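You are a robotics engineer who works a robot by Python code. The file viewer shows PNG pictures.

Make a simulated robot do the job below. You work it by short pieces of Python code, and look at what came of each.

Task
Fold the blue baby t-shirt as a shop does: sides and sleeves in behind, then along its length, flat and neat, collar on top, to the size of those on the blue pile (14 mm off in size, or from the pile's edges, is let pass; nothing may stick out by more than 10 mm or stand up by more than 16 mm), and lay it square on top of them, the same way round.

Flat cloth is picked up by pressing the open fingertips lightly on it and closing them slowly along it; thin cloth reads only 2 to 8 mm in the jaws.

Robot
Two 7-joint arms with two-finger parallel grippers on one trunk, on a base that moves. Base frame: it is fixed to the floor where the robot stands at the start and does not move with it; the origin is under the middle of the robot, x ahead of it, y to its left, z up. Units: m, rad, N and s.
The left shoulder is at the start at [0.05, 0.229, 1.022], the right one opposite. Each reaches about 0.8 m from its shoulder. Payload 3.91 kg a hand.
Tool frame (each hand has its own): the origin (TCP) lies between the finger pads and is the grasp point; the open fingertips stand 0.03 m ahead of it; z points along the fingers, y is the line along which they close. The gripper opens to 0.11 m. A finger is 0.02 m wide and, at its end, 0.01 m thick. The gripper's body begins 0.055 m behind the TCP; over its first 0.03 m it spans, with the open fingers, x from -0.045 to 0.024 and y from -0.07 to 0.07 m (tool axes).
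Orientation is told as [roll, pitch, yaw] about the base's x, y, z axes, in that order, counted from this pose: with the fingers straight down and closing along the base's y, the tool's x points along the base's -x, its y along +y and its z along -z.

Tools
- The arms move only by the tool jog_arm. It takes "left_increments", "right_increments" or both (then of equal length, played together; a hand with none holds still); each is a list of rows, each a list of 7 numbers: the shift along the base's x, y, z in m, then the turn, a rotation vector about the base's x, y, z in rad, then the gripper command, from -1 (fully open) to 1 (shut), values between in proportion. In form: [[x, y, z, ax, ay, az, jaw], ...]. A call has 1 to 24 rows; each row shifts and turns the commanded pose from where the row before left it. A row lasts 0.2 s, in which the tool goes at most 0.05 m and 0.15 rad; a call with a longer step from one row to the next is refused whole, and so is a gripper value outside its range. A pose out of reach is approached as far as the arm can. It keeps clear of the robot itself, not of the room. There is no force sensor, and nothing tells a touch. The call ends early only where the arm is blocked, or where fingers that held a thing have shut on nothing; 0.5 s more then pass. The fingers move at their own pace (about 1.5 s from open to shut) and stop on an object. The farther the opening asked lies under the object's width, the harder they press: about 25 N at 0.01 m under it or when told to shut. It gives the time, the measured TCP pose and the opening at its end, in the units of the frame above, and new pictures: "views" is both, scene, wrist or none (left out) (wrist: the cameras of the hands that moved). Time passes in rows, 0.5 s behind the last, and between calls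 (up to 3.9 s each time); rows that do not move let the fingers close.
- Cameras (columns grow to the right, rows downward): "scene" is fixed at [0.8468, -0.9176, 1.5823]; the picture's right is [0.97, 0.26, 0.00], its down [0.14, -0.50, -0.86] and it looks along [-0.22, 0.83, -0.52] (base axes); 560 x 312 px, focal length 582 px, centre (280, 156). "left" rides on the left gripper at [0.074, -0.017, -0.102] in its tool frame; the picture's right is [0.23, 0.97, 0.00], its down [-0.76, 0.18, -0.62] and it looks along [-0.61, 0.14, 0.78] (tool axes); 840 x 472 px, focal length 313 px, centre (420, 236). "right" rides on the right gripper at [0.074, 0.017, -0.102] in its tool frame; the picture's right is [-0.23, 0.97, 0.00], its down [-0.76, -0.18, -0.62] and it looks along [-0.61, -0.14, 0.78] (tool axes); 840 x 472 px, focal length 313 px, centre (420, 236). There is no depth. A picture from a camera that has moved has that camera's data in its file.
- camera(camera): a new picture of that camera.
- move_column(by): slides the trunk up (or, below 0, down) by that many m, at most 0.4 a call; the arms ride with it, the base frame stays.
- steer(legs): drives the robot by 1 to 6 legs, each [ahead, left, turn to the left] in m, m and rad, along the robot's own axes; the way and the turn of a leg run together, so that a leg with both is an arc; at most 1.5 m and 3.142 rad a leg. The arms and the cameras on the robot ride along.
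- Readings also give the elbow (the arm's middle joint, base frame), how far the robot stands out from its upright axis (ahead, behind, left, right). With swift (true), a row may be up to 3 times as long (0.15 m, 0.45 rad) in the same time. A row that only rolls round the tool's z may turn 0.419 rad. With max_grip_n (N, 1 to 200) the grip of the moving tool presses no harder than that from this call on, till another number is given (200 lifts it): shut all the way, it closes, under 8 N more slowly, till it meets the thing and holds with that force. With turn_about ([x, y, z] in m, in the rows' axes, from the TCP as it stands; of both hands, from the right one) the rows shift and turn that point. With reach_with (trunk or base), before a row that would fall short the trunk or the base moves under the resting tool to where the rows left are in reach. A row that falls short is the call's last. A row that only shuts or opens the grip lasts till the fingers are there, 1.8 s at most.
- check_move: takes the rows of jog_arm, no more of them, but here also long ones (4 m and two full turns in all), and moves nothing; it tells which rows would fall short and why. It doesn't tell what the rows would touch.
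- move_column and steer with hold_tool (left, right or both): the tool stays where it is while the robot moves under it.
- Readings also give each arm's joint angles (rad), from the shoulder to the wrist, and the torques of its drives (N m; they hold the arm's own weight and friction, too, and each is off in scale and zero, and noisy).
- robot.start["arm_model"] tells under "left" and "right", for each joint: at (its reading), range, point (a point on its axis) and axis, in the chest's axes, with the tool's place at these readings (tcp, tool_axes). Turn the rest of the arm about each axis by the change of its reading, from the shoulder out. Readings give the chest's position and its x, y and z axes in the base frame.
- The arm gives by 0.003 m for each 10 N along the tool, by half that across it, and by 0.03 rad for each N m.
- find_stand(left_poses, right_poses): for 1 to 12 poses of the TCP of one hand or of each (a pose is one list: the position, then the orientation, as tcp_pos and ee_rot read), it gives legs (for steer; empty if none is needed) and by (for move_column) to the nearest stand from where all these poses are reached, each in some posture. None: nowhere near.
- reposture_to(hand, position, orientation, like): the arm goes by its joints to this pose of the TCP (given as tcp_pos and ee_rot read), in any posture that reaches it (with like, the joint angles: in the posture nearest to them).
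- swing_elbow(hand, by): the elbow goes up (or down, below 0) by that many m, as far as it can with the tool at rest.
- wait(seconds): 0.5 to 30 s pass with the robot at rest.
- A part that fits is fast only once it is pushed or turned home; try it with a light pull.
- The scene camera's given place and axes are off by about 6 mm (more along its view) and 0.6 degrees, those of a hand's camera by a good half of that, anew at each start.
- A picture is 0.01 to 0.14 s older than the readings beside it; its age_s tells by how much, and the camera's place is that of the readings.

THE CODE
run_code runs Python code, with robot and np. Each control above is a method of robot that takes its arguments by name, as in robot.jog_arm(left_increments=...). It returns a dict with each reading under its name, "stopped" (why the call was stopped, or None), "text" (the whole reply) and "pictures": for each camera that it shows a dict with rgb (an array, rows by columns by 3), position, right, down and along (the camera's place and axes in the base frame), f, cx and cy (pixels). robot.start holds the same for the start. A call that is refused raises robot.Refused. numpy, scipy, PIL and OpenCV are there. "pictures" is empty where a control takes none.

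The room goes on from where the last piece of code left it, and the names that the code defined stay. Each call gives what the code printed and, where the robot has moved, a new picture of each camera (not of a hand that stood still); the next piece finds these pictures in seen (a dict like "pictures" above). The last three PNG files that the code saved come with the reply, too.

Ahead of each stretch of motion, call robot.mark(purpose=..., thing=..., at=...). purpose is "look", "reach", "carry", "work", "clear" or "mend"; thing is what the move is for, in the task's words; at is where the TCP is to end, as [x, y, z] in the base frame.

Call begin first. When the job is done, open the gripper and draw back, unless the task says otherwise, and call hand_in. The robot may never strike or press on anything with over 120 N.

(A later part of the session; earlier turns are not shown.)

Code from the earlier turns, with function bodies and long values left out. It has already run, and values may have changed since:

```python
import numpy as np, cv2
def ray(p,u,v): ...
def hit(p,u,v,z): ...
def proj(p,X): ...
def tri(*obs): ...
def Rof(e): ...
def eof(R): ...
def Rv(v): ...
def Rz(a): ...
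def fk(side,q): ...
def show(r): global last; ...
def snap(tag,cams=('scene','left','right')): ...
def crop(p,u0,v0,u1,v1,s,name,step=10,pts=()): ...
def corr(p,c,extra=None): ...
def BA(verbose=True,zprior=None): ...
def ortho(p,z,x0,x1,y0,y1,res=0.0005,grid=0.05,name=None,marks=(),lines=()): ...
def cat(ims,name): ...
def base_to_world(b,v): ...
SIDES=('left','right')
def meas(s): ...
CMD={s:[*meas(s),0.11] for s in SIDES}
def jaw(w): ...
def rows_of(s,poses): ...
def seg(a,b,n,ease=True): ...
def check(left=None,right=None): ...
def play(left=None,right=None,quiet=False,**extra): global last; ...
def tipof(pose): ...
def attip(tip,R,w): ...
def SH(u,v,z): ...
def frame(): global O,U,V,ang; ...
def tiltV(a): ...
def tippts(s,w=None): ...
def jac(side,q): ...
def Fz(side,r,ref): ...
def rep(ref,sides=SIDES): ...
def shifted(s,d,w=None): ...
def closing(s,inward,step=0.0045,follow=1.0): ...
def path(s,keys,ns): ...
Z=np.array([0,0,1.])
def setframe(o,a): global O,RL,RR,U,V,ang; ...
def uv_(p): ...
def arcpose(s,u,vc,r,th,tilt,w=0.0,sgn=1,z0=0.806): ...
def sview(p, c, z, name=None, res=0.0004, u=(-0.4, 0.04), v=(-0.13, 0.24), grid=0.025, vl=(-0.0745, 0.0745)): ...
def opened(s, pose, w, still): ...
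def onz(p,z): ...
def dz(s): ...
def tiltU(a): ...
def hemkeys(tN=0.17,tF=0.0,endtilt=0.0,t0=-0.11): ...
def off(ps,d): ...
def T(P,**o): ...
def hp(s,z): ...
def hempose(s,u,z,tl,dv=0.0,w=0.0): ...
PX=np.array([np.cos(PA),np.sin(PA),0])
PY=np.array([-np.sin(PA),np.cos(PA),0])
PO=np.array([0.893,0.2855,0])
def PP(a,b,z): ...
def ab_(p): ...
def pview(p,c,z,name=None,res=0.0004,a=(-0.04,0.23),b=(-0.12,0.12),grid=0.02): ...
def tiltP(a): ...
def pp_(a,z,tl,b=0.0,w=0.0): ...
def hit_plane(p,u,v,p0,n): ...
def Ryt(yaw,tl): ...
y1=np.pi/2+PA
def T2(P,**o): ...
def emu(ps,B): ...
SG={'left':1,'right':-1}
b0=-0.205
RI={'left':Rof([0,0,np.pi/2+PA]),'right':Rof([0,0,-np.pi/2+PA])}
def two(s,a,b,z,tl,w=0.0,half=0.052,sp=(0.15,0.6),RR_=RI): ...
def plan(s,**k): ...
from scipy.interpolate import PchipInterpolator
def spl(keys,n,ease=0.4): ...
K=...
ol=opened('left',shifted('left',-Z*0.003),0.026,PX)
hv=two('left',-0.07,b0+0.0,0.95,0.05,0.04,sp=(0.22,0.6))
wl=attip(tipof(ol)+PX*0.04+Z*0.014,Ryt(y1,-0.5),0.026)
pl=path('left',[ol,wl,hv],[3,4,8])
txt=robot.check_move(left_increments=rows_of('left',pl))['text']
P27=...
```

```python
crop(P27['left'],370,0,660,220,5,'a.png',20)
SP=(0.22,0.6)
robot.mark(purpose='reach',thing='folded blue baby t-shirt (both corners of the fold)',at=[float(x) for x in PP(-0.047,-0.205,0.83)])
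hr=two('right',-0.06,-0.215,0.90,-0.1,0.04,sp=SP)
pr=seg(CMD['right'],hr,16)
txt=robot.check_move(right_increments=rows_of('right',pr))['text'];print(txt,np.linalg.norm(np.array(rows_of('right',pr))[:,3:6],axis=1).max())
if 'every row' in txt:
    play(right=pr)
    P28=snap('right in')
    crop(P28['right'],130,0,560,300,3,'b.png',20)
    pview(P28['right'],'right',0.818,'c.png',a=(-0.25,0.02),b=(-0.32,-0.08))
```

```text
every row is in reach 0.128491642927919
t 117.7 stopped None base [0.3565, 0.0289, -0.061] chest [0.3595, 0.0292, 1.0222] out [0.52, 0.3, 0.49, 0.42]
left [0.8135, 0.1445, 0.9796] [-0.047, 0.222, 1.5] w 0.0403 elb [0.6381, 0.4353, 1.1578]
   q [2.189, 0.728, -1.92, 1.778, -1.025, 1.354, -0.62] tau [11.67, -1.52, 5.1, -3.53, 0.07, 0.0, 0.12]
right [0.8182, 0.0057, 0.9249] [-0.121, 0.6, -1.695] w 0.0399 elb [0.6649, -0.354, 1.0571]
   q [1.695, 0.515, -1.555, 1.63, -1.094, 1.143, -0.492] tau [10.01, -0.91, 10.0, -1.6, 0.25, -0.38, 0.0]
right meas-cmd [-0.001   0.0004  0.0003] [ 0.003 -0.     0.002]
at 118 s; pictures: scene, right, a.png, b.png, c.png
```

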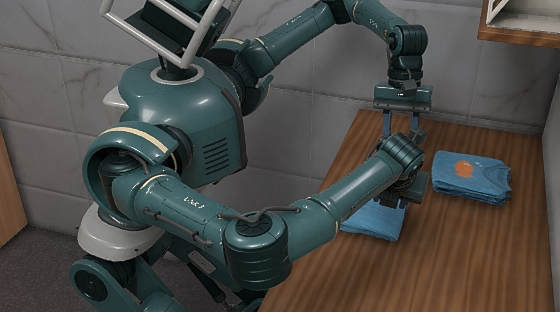

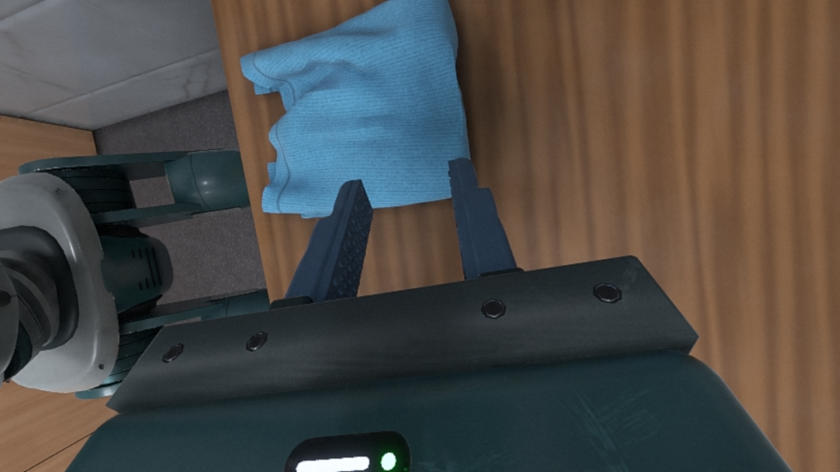

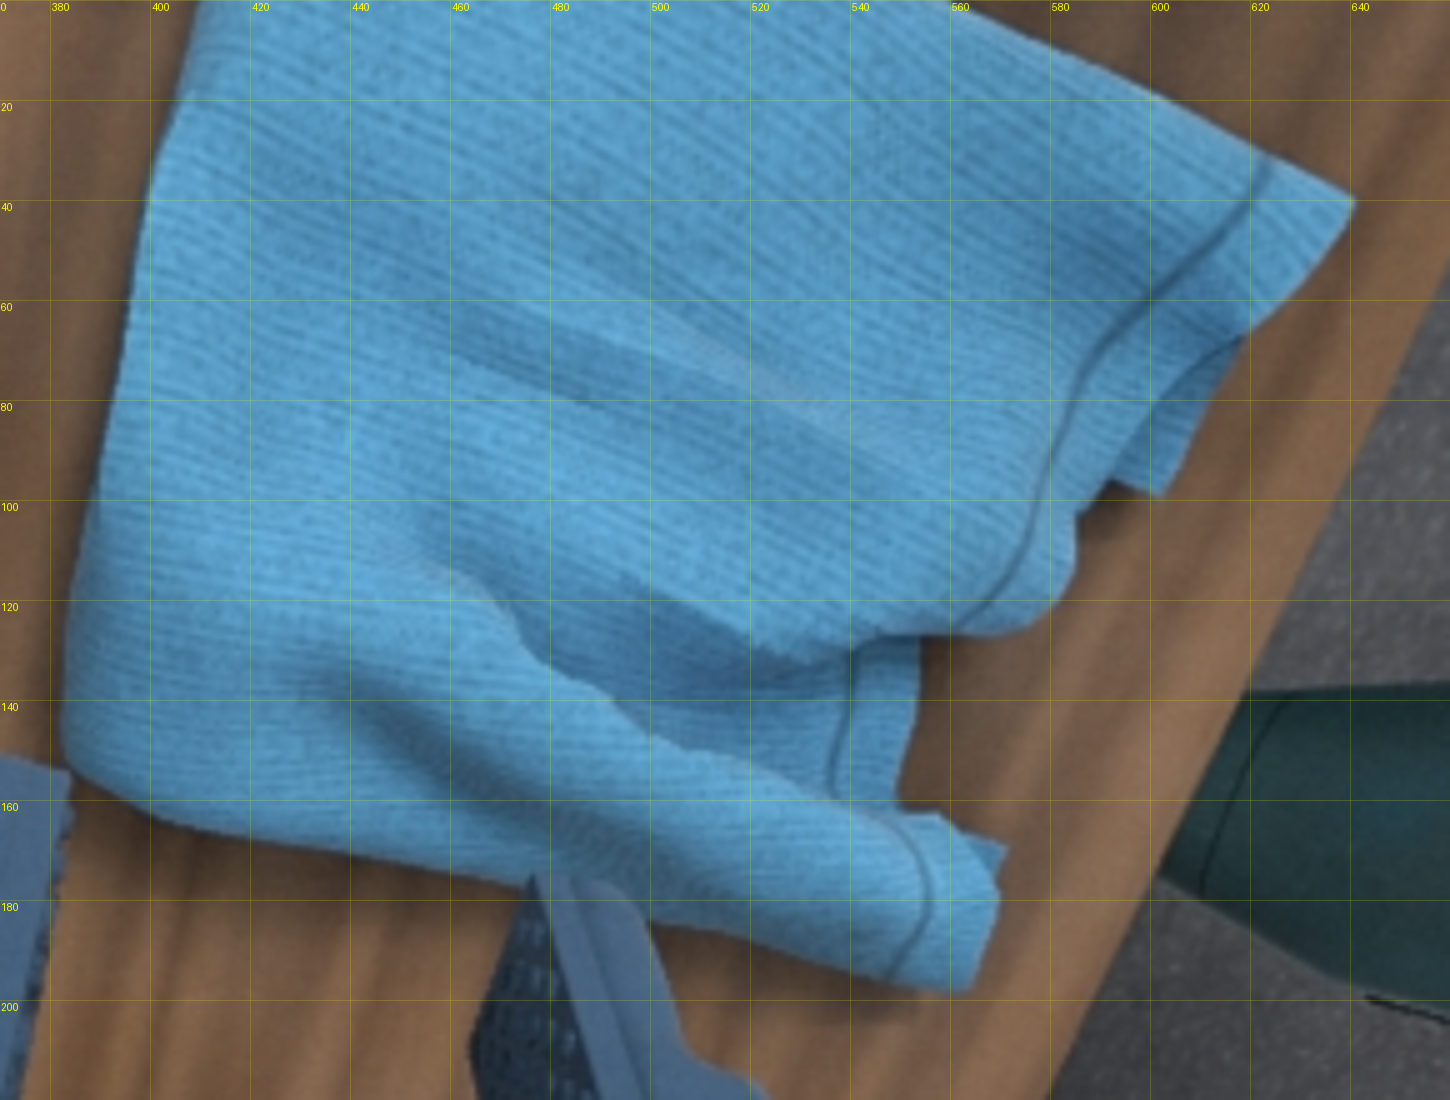

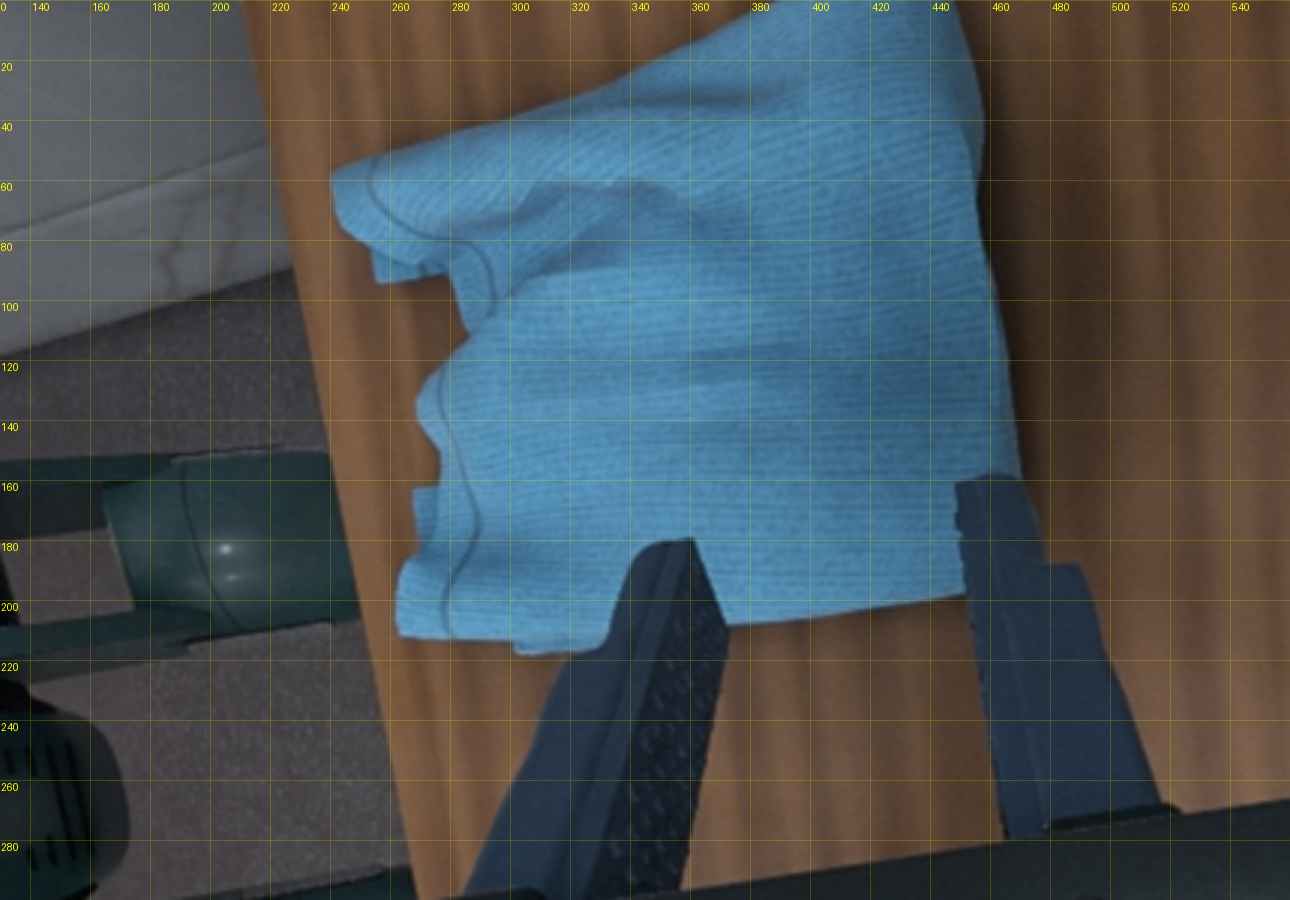

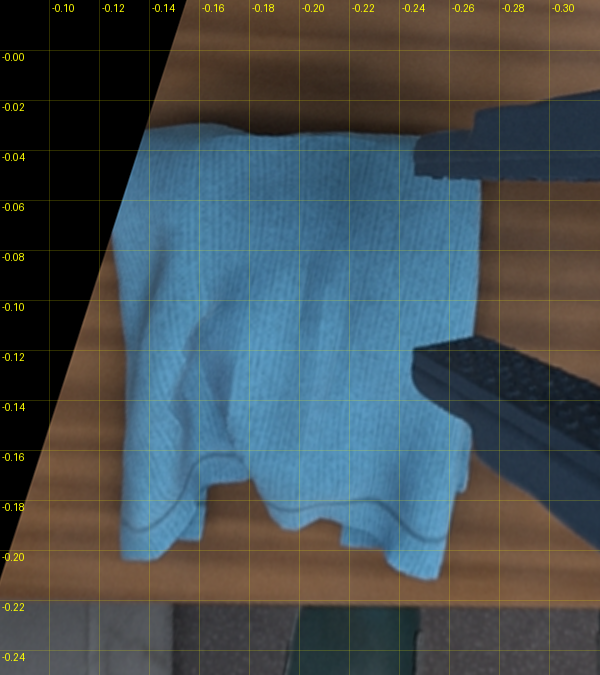

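```python
PX_={'left':P27['left'],'right':P28['right'],'scene':P27['scene']}
print('left corner',T2(PX_,left=(563,198),right=(240,58),scene=(334.5,184)))
print('left hemline end',T2(PX_,left=(548,195),right=(255,53)))
print('left flap tip',T2(PX_,left=(571,170),right=(255,94),scene=(330,194)))
print('valley line',T2(PX_,left=(537,150),right=(293,92)))
print('ridge',T2(PX_,left=(583,118),right=(269,134),scene=(333,201)))
print('right flap tip',T2(PX_,left=(602,99),right=(267,163)))
print('right corner',T2(PX_,left=(641,40),right=(263,212),scene=(319,213.5)))
print('right hemline end',T2(PX_,left=(624,31),right=(281,212),scene=(325,218)))
print('shoulder',T2(PX_,right=(301,218),scene=(327,225.5)))
# dense stereo by plane sweep on high-passed texture
def hpass(p):
    g=p['rgb'].astype(np.float32).mean(2);return g-cv2.GaussianBlur(g,(0,0),3)
def sweep(views,a,b,zs,res=0.0006,win=9):
    H=int((a[1]-a[0])/res);W=int((b[1]-b[0])/res)
    as_=a[1]-(np.arange(H)+.5)*res;bs=b[1]-(np.arange(W)+.5)*res
    XX=PO[None,None]+as_[:,None,None]*PX+bs[None,:,None]*PY
    hs=[hpass(p) for p in views];sc=[]
    for z in zs:
        XX[...,2]=z;ims=[]
        for p,h in zip(views,hs):
            uv=proj(p,XX).astype(np.float32);ims.append(cv2.remap(h,uv[...,0]-.5,uv[...,1]-.5,cv2.INTER_LINEAR))
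        G=lambda x:cv2.GaussianBlur(x,(0,0),win);s=0;k=0
        for i in range(len(ims)):
            for j in range(i):
                s=s+G(ims[i]*ims[j])/np.sqrt(G(ims[i]**2)*G(ims[j]**2)+1e-3);k+=1
        sc.append(s/k)
    sc=np.array(sc);return np.array(zs)[sc.argmax(0)],sc.max(0),as_,bs
zz,ss,as_,bs=sweep([corr(P27['left'],'left'),corr(P28['right'],'right')],(-0.22,-0.02),(-0.29,-0.11),np.arange(0.798,0.86,0.001))
print('     ',bs[10::20].round(3))
for i in range(10,len(as_),20): print('%.3f'%as_[i],' '.join(('%3d'%((zz[i,j]-0.8)*1000) if ss[i,j]>0.4 else '  .') for j in range(10,len(bs),20)))
```

```text
left corner (array([-0.2041, -0.1297,  0.8197]), array([0.0026, 0.0015, 0.0012]))
left hemline end (array([-0.1926, -0.1278,  0.8157]), array([0.0018, 0.0018]))
left flap tip (array([-0.2077, -0.1533,  0.8063]), array([0.0025, 0.002 , 0.0006]))
valley line (array([-0.1695, -0.1635,  0.8098]), array([0.0022, 0.0022]))
ridge (array([-0.1909, -0.1964,  0.8217]), array([0.0033, 0.0025, 0.0011]))
right flap tip (array([-0.2073, -0.2142,  0.8093]), array([0.0021, 0.0021]))
right corner (array([-0.207 , -0.2559,  0.8266]), array([0.0027, 0.0016, 0.0011]))
right hemline end (array([-0.1938, -0.2591,  0.8214]), array([0.0036, 0.0016, 0.0024]))
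shoulder (array([-0.1853, -0.2651,  0.8061]), array([0., 0.]))
      [-0.116 -0.128 -0.14  -0.152 -0.164 -0.176 -0.188 -0.2   -0.212 -0.224 -0.236 -0.248 -0.26  -0.272 -0.284]
-0.026   .   .   .   .   .   2   0  -2   .   .   .   .   .   .   .
-0.038   .   .   .   .   .   1  -2  -2   .   .   .   .   .   .   .
-0.050   .   .   .   .   .   0   .   .   .   .   .   .   .   .   .
-0.062   .   .   .   .   .   .   .   .   .   .   .   .   .   .   .
-0.074   .  26  26   .   .   .   .   .   .   .  39   .   .   .   .
-0.086   .  25  26  42  49   .   .   .   .  39   .   .   .   .   .
-0.098   .  23   .   .   .   .   .   .  38  39   .   .   .   .   .
-0.110   .  21   .   .  48   .   .   .  40   .   .   .   .   .   .
-0.122   .   .   .   .   .   .  43   .  41   .   .   .   .   .   .
-0.134   .   .   .   .   .   .  41   .   .   .   .   .   .   .   .
-0.146   .   .   .   .  35   .   .   .   .   .   .   .   .   .   .
-0.158   .  18   .   .   .   .  27   .   .   .   .   .   .  13   .
-0.170   .  18   .   .   .   .  25   .   .   .   .   .  27  12   .
-0.182  47  16   .   .   .   .  20   .   .   .   .   .  27  27   .
-0.194   .   .  45   8   9   .   .   .  -2   .   .  16  28  28   .
-0.206   .   .   .   .   .   .   .   .   .   .   .  44  42  38   .
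-0.218   .   .   .   .   .   .   .   .   .   .  16  13   .   .   .
at 118 s; pictures: none, as the robot has not moved
```

```python
def hand(s,a,b,z,tl,w=0.0): return attip(PP(a,b,z),tiltP(tl)@Rv(-PX*SG[s]*SP[s=='right'])@RI[s],w)
GB={'left':-0.153,'right':-0.246};GA={'left':-0.048,'right':-0.046}
pl=path('left',[hand('left',GA['left'],GB['left'],0.85,-0.2,0.04),hand('left',GA['left'],GB['left'],0.805,-0.2,0.04)],[6,5])
pr=path('right',[hand('right',GA['right'],GB['right'],0.855,-0.2,0.04),hand('right',GA['right'],GB['right'],0.812,-0.2,0.04)],[6,5])
txt=robot.check_move(left_increments=rows_of('left',pl),right_increments=rows_of('right',pr))['text'];print(txt)
if 'every row' in txt:
    ref=last;play(pl,pr);rep(ref)
    P29=snap('on corners')
    cat([crop(P29['left'],300,0,620,300,3,None,0),crop(P29['right'],220,0,540,300,3,None,0)],'a.png')
```

```text
every row is in reach
t 120.3 stopped None base [0.3565, 0.0289, -0.061] chest [0.3594, 0.0293, 1.0216] out [0.57, 0.3, 0.46, 0.39]
left [0.8421, 0.1429, 0.8341] [0.211, 0.22, 1.559] w 0.0403 elb [0.6892, 0.401, 1.0872]
   q [1.854, 0.607, -2.009, 1.545, -1.011, 1.286, -0.778] tau [14.02, -0.52, 5.05, -2.27, 0.14, 0.23, 0.11]
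right [0.8356, 0.026, 0.8366] [-0.239, 0.592, -1.758] w 0.0399 elb [0.681, -0.324, 1.0072]
   q [1.522, 0.408, -1.602, 1.461, -1.112, 1.098, -0.597] tau [10.37, -0.6, 9.34, 0.17, 0.21, -0.2, -0.01]
left meas-cmd [-0.0004  0.0012  0.0004] [-0.004  0.006  0.   ]
right meas-cmd [-0.0013  0.0006  0.0003] [ 0.005 -0.003  0.004]
left tip z cmd 0.8050 meas 0.8055 d [-0.0004  0.0012  0.0004] Fz -1.8 [14.02, -0.52, 5.05, -2.27, 0.14, 0.23, 0.11] w 0.0403
right tip z cmd 0.8120 meas 0.8124 d [-0.0013  0.0006  0.0003] Fz 0.7 [10.37, -0.6, 9.34, 0.17, 0.21, -0.2, -0.01] w 0.0399
at 121 s; pictures: scene, right, left, a.png
```

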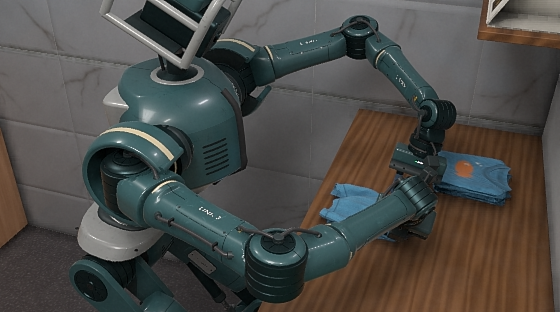

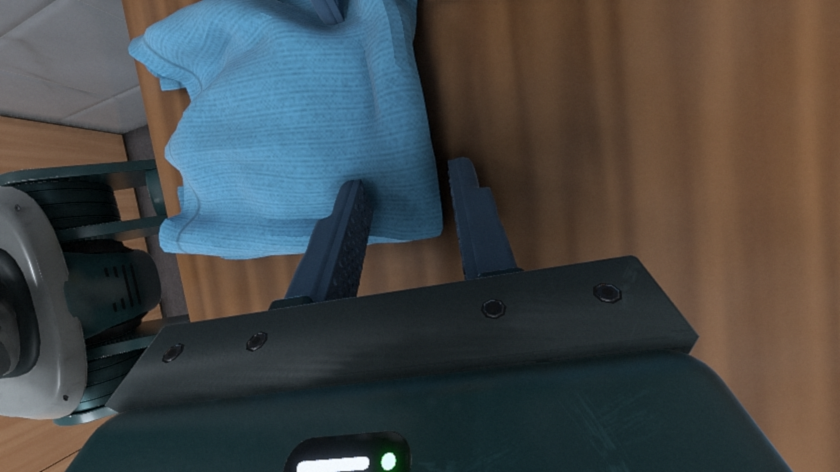

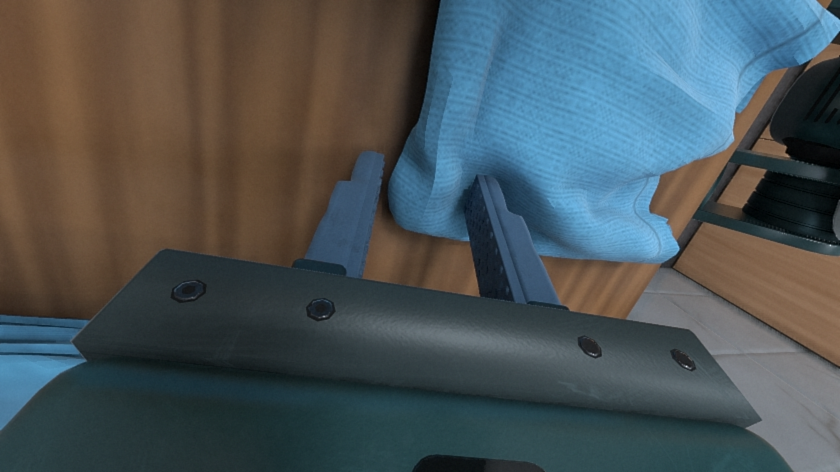

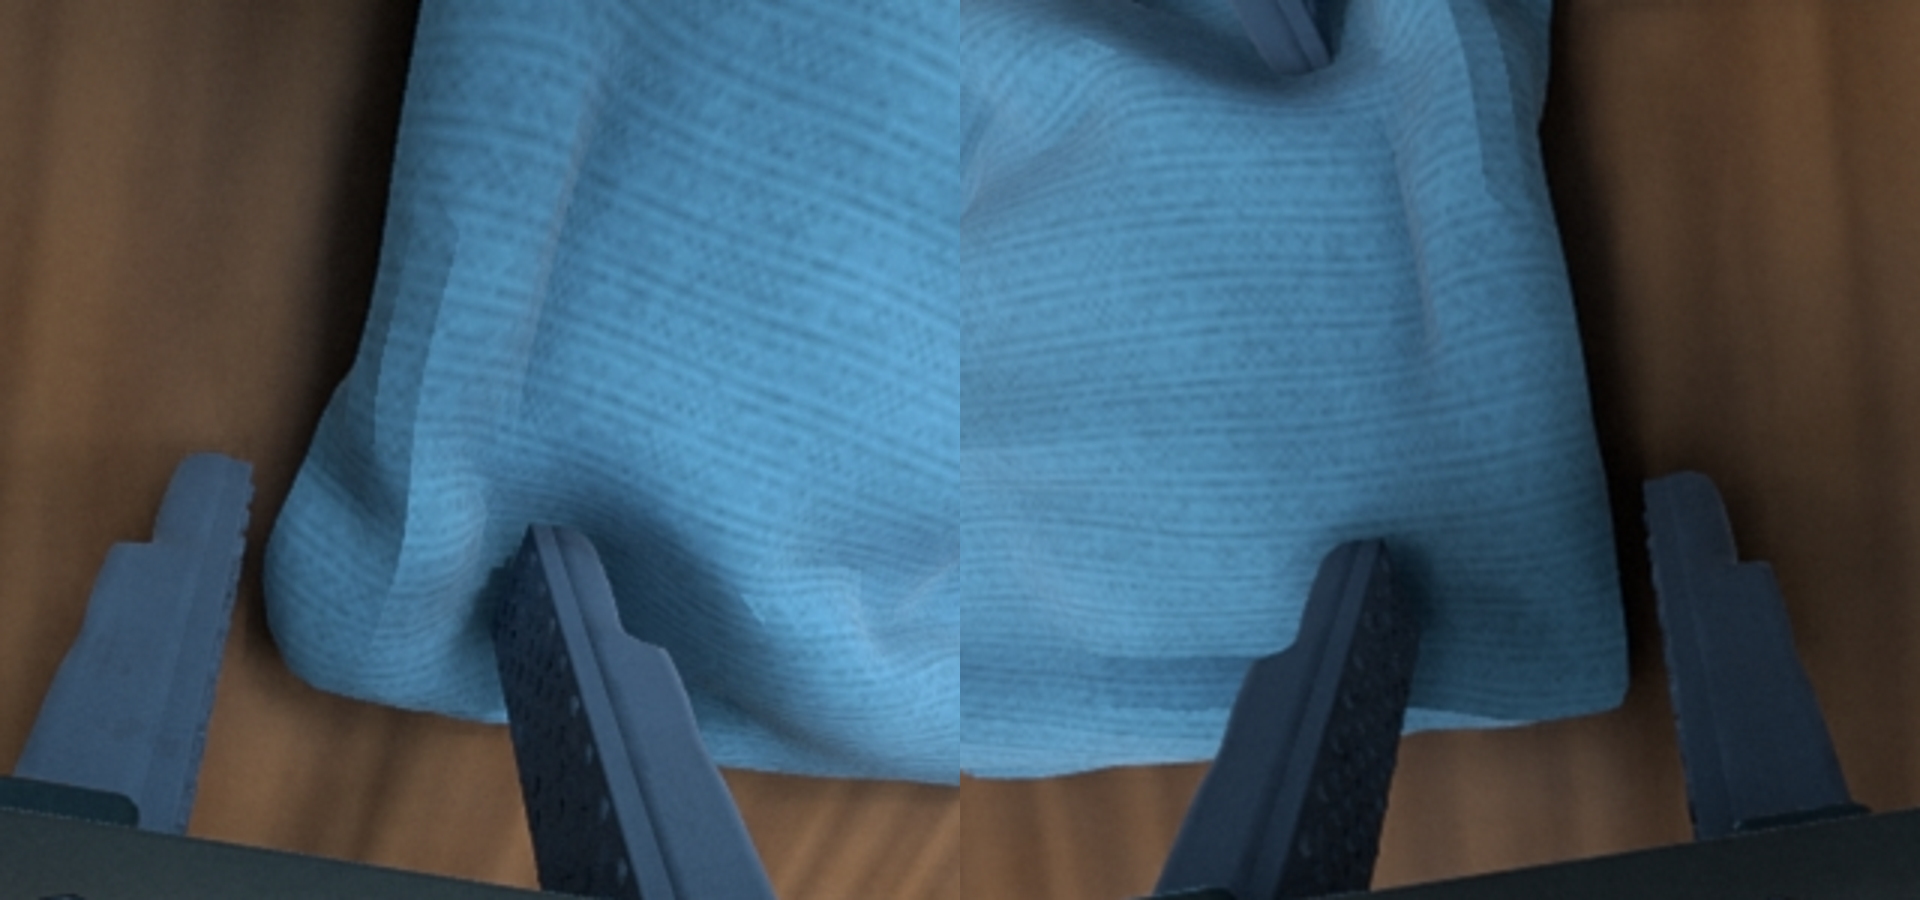

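```python
ref=last
play([shifted('left',-Z*0.002),shifted('left',-Z*0.0045)],[shifted('right',-Z*0.002),shifted('right',-Z*0.004)],quiet=True);rep(ref)
if dz('left')>0.0015 and dz('right')>0.0015:
    play(closing('left',-PX),closing('right',-PX));rep(ref)
    P30=snap('pinch5')
    cat([crop(P30['left'],300,0,620,300,3,None,0),crop(P30['right'],220,0,540,300,3,None,0)],'a.png')
    for s in SIDES: print(s,ab_(tipof(meas(s))))
```

```text
left tip z cmd 0.8005 meas 0.8043 d [0.0006 0.0015 0.0038] Fz 6.0 [11.43, -0.84, 3.2, -1.75, -0.16, -0.11, 0.16] w 0.0399
right tip z cmd 0.8080 meas 0.8106 d [-0.0016  0.0004  0.0025] Fz 3.2 [9.08, -1.03, 7.72, -0.72, 0.07, -0.11, -0.09] w 0.0395
t 129.6 stopped None base [0.3565, 0.0289, -0.061] chest [0.359, 0.0296, 1.0223] out [0.55, 0.3, 0.47, 0.4]
left [0.8267, 0.1434, 0.8332] [0.204, 0.218, 1.56] w 0.008 elb [0.6841, 0.4101, 1.0901]
   q [1.866, 0.639, -2.014, 1.623, -1.033, 1.26, -0.731] tau [10.49, -1.41, 3.14, -1.36, 0.02, 0.16, 0.11]
right [0.8194, 0.0259, 0.8357] [-0.237, 0.595, -1.763] w 0.0084 elb [0.6772, -0.333, 1.011]
   q [1.534, 0.44, -1.628, 1.545, -1.122, 1.052, -0.552] tau [8.64, -0.97, 6.55, 0.66, 0.14, 0.26, 0.0]
left meas-cmd [0.0017 0.0007 0.004 ] [-0.002 -0.001  0.003]
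right meas-cmd [ 0.     -0.0005  0.0034] [ 0.008 -0.005 -0.002]
left tip z cmd 0.8005 meas 0.8045 d [0.0017 0.0007 0.004 ] Fz 6.6 [10.49, -1.41, 3.14, -1.36, 0.02, 0.16, 0.11] w 0.008
right tip z cmd 0.8080 meas 0.8116 d [ 0.     -0.0005  0.0034] Fz 5.0 [8.64, -0.97, 6.55, 0.66, 0.14, 0.26, 0.0] w 0.0084
left [-0.0638 -0.1523  0.8045]
right [-0.0633 -0.2463  0.8116]
at 131 s; pictures: scene, right, left, a.png
```

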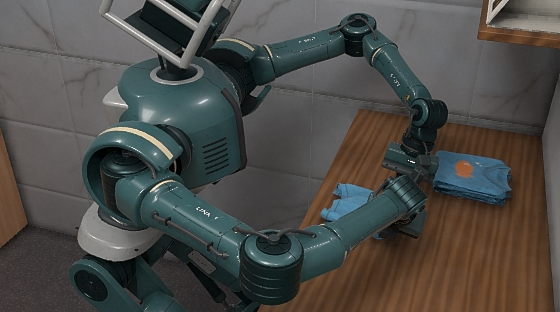

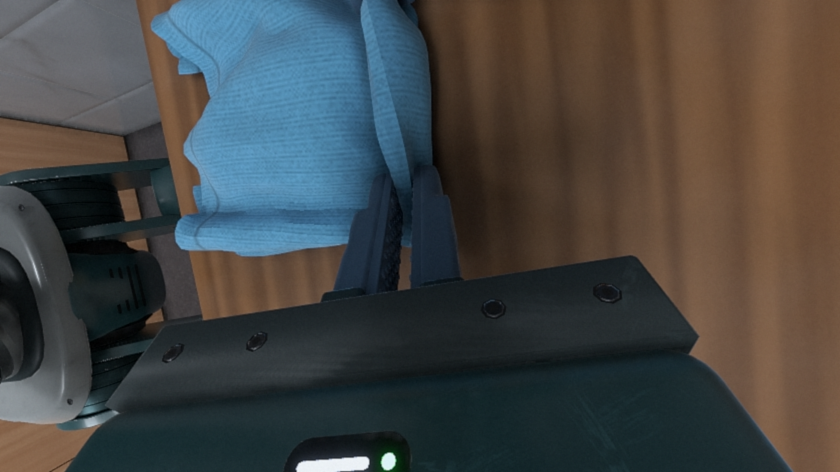

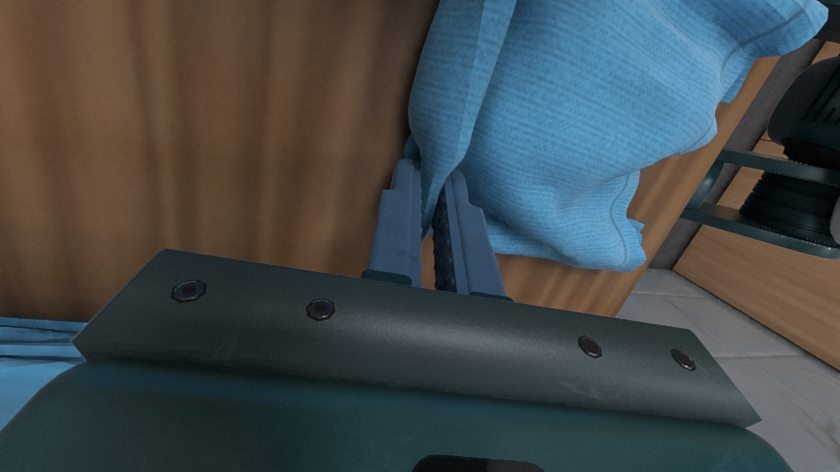

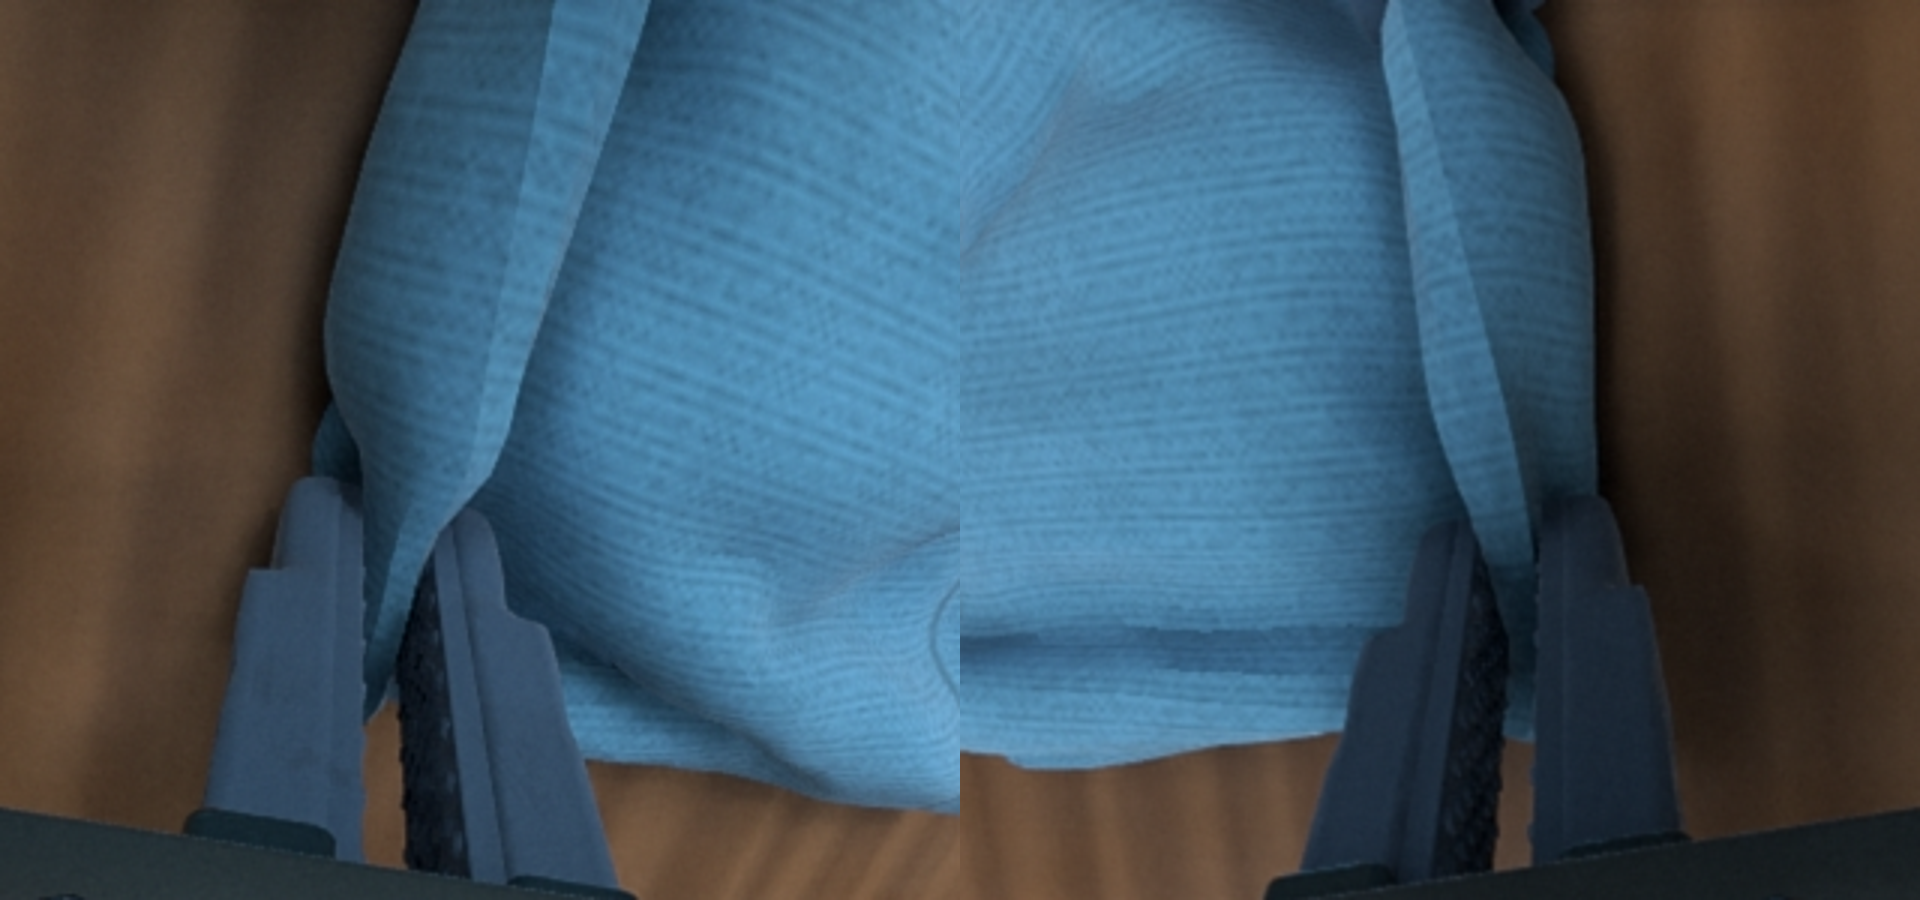

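```python
def both(a,b,z,tl,w=0.0,half=0.048,yaw=0.0):
    out={}
    for s in SIDES:
        out[s]=hand(s,a-SG[s]*half*yaw,b+SG[s]*half,z-SG[s]*0.0032,tl,w)
    return out
def bothpath(L): return [x['left'] for x in L],[x['right'] for x in L]
n=12;L=[]
for i in range(1,n+1):
    t=i/n;t=0.5*t+0.5*(3*t*t-2*t**3)
    L.append(both(-0.0645-0.05*np.sin(min(t*1.15,1)*np.pi/2)**2,-0.1995,0.806+0.205*t,-0.2*(1-t),half=0.0465+0.0025*t))
pl,pr=bothpath(L)
txt=robot.check_move(left_increments=rows_of('left',pl),right_increments=rows_of('right',pr))['text'];print(txt)
if 'every row' in txt:
    robot.mark(purpose='carry',thing='folded blue baby t-shirt (onto the blue pile)',at=[float(x) for x in PP(0.005,0.05,0.865)])
    play(pl,pr)
    P31=snap('hang2')
    crop(P31['scene'],290,80,460,260,6,'a.png',0)
```

```text
every row is in reach
t 138.9 stopped None base [0.3565, 0.0289, -0.061] chest [0.3597, 0.0298, 1.0216] out [0.46, 0.3, 0.5, 0.42]
left [0.7706, 0.1493, 1.0365] [0.005, 0.218, 1.513] w 0.007 elb [0.6168, 0.443, 1.176]
   q [2.299, 0.757, -1.843, 1.806, -0.894, 1.506, -0.553] tau [10.42, -1.61, 4.56, -3.76, -0.07, 0.07, 0.07]
right [0.7629, 0.0275, 1.0396] [0.0, 0.602, -1.627] w 0.0073 elb [0.648, -0.3512, 1.1239]
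   q [1.936, 0.508, -1.454, 1.761, -1.037, 1.208, -0.272] tau [9.0, -0.55, 8.89, -3.4, 0.07, -0.33, 0.02]
left meas-cmd [ 0.0002  0.0009 -0.0006] [ 0.002  0.005 -0.001]
right meas-cmd [-0.0005  0.0004  0.0006] [ 0.002 -0.     0.001]
at 140 s; pictures: scene, right, left, a.png
```

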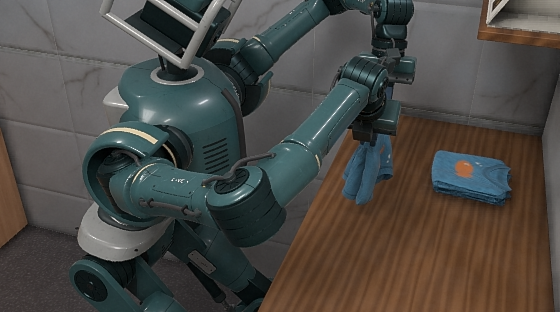

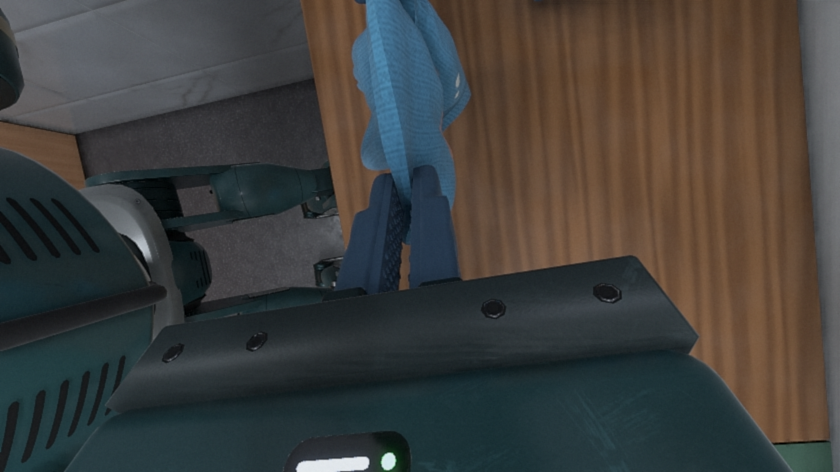

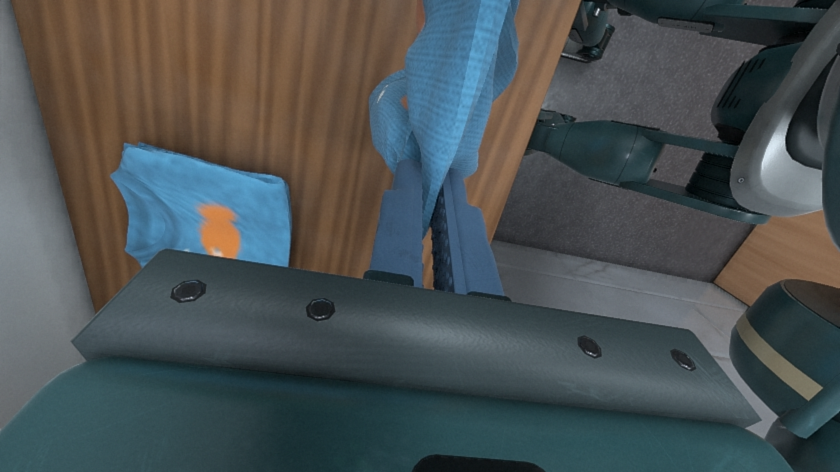

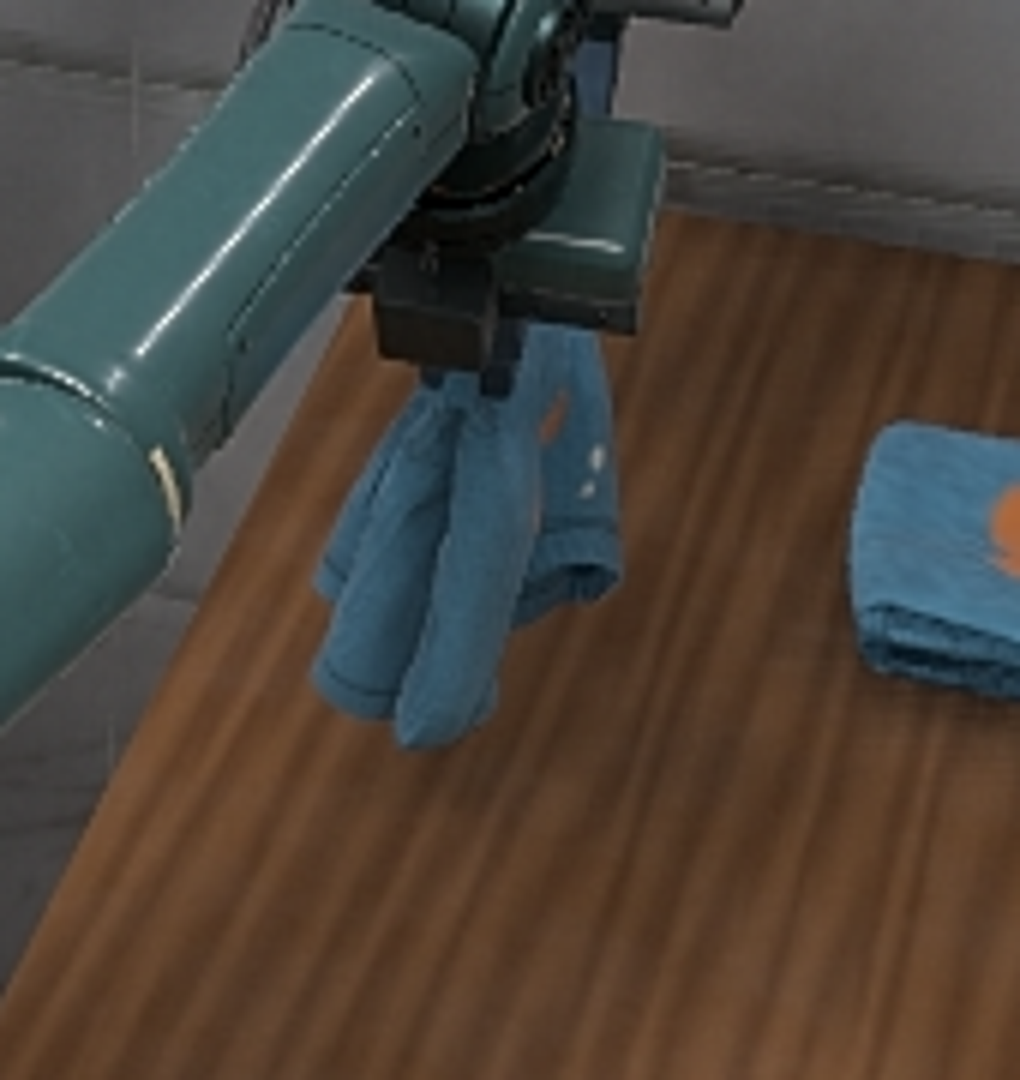

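```python
cat([crop(P31['left'],350,0,540,250,4,None,20),crop(P31['right'],330,0,490,250,4,None,20)],'a.png')
crop(P31['scene'],330,120,410,215,12,'b.png',10)
print('bubble',T2(P31,left=(382,96),right=(457,81),scene=(389.5,156.5)))
cat([pview(P31['left'],'left',0.87,a=(-0.22,-0.02),b=(-0.30,-0.10)),pview(P31['right'],'right',0.87,a=(-0.22,-0.02),b=(-0.30,-0.10))],'c.png')
```

```text
bubble (array([-0.083 , -0.1793,  0.9468]), array([0.0026, 0.0015, 0.0012]))
at 140 s; pictures: a.png, b.png, c.png
```

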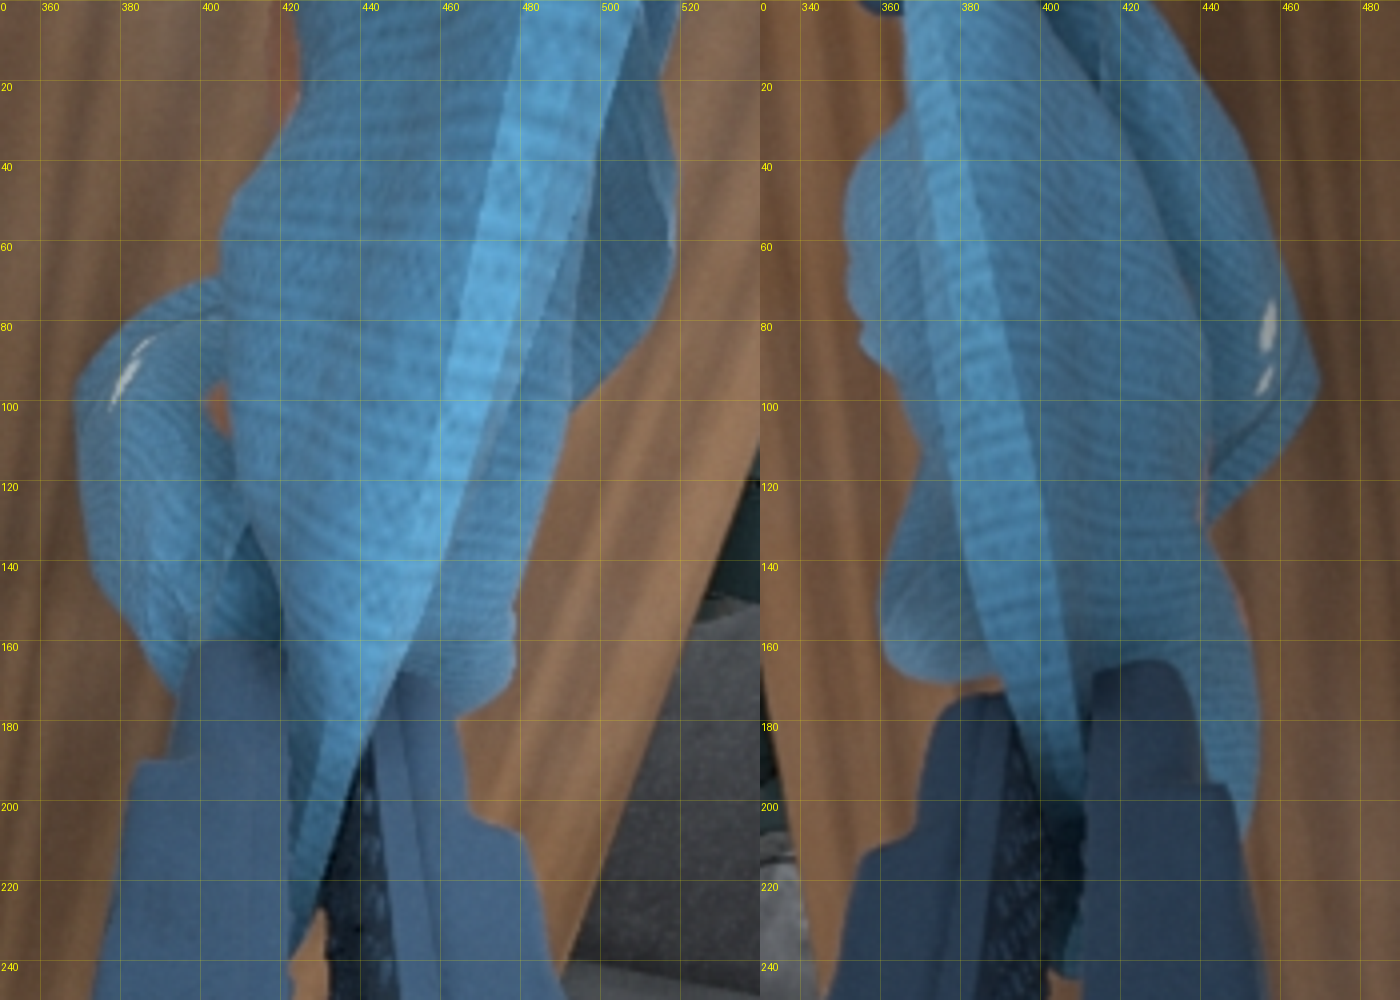

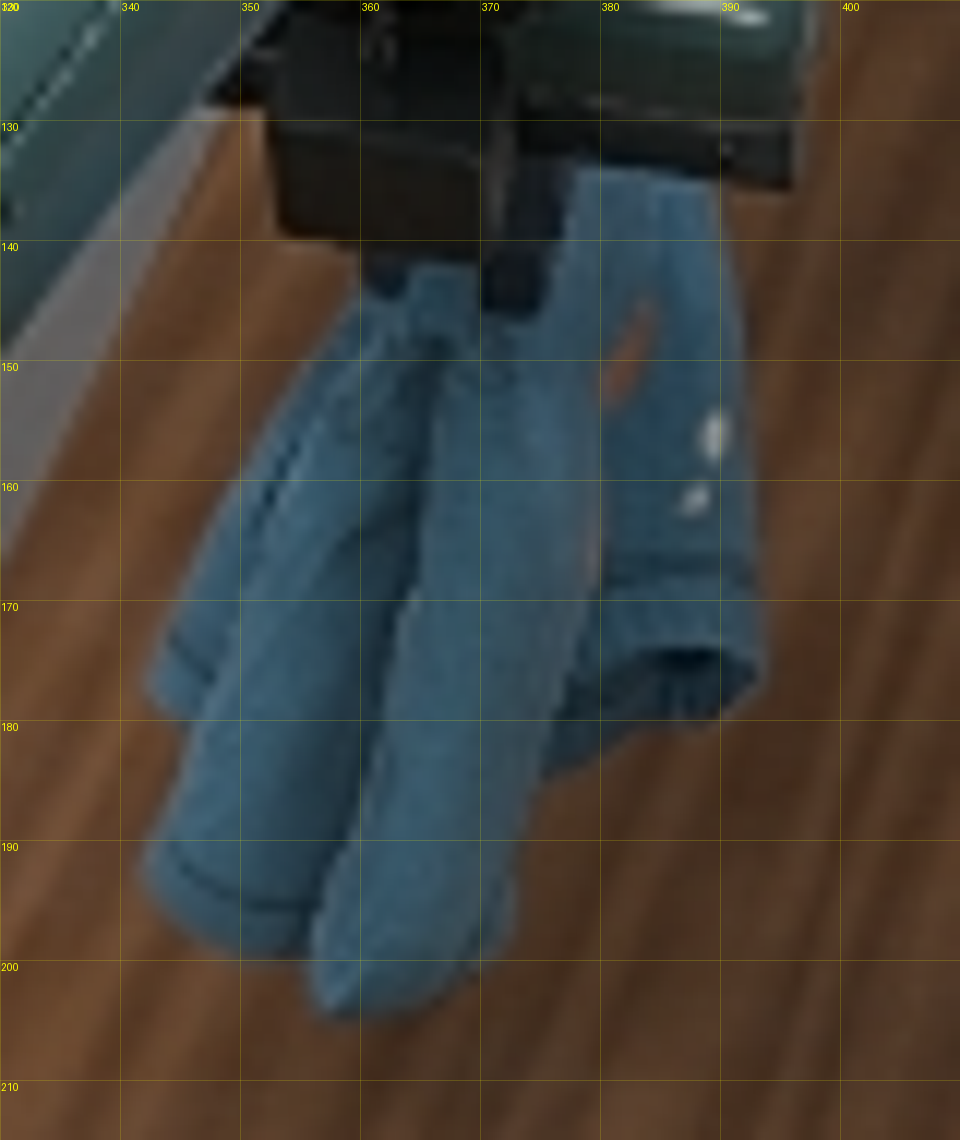

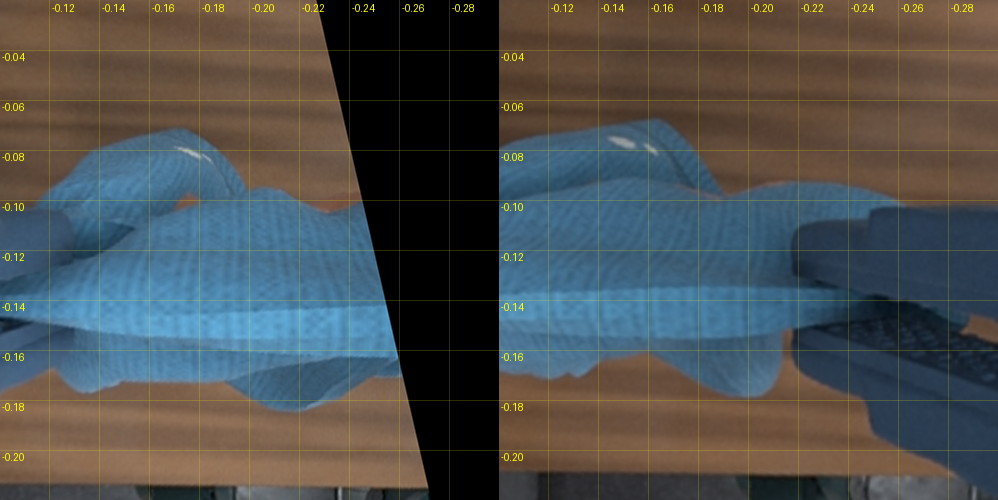

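```python
r=robot.swing_elbow(hand='left',by=0.08);show(r)
n=16;L=[]
for i in range(1,n+1):
    t=i/n;t=0.5*t+0.5*(3*t*t-2*t**3)
    L.append(both(-0.1145+(0.172+0.1145)*t,-0.1995*(1-t),1.011+0.004*t+0.012*np.sin(np.pi*t),1.15*t**0.9,half=0.049))
pl,pr=bothpath(L)
L2=[both(a,0,z,tl,half=0.049) for a,z,tl in[(0.175,0.97,1.15),(0.12,0.94,1.15),(0.07,0.89,1.1),(0.03,0.855,1.05)]]
l2,r2=bothpath(L2)
txt=robot.check_move(left_increments=rows_of('left',pl+l2),right_increments=rows_of('right',pr+r2))['text'];print(txt)
if 'every row' in txt:
    play(pl,pr)
    P32=snap('over pile 2')
    crop(P32['scene'],400,30,560,220,6,'a.png',10)
```

```text
t 141.6 stopped None base [0.3566, 0.0289, -0.061] chest [0.3597, 0.0299, 1.0215] out [0.46, 0.3, 0.46, 0.42]
left [0.7708, 0.1494, 1.0362] [0.003, 0.22, 1.515] w 0.007 elb [0.5648, 0.405, 1.2539]
   q [2.677, 0.579, -2.37, 1.808, -0.571, 1.262, -0.824] tau [9.46, -1.65, 3.89, -5.45, -0.02, 0.16, 0.16]
right [0.7629, 0.0275, 1.0394] [0.0, 0.602, -1.627] w 0.0073 elb [0.6489, -0.351, 1.1239]
   q [1.936, 0.508, -1.454, 1.761, -1.037, 1.208, -0.272] tau [8.82, 0.09, 9.59, -3.52, 0.16, -0.33, 0.01]
every row is in reach
t 145.7 stopped None base [0.3565, 0.0289, -0.061] chest [0.3596, 0.0298, 1.0211] out [0.7, 0.3, 0.55, 0.3]
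left [1.0418, 0.3337, 1.023] [-1.154, 0.091, 1.31] w 0.0066 elb [0.5969, 0.498, 1.107]
   q [2.124, 1.007, -2.124, 1.484, -1.641, 0.4, -1.077] tau [13.17, -3.22, 6.0, -2.9, -0.32, -0.61, 0.18]
right [1.0371, 0.2118, 1.0289] [1.22, 0.23, -1.065] w 0.007 elb [0.6872, -0.1101, 1.081]
   q [1.789, -0.295, -1.742, 0.679, -1.941, 0.469, -0.593] tau [11.53, 3.58, 5.69, -3.51, -0.21, -0.52, 0.0]
left meas-cmd [ 0.0006  0.0011 -0.0008] [-0.     0.005 -0.002]
right meas-cmd [-0.0013  0.0007  0.0006] [-0.001 -0.004  0.004]
at 147 s; pictures: scene, right, left, a.png
```

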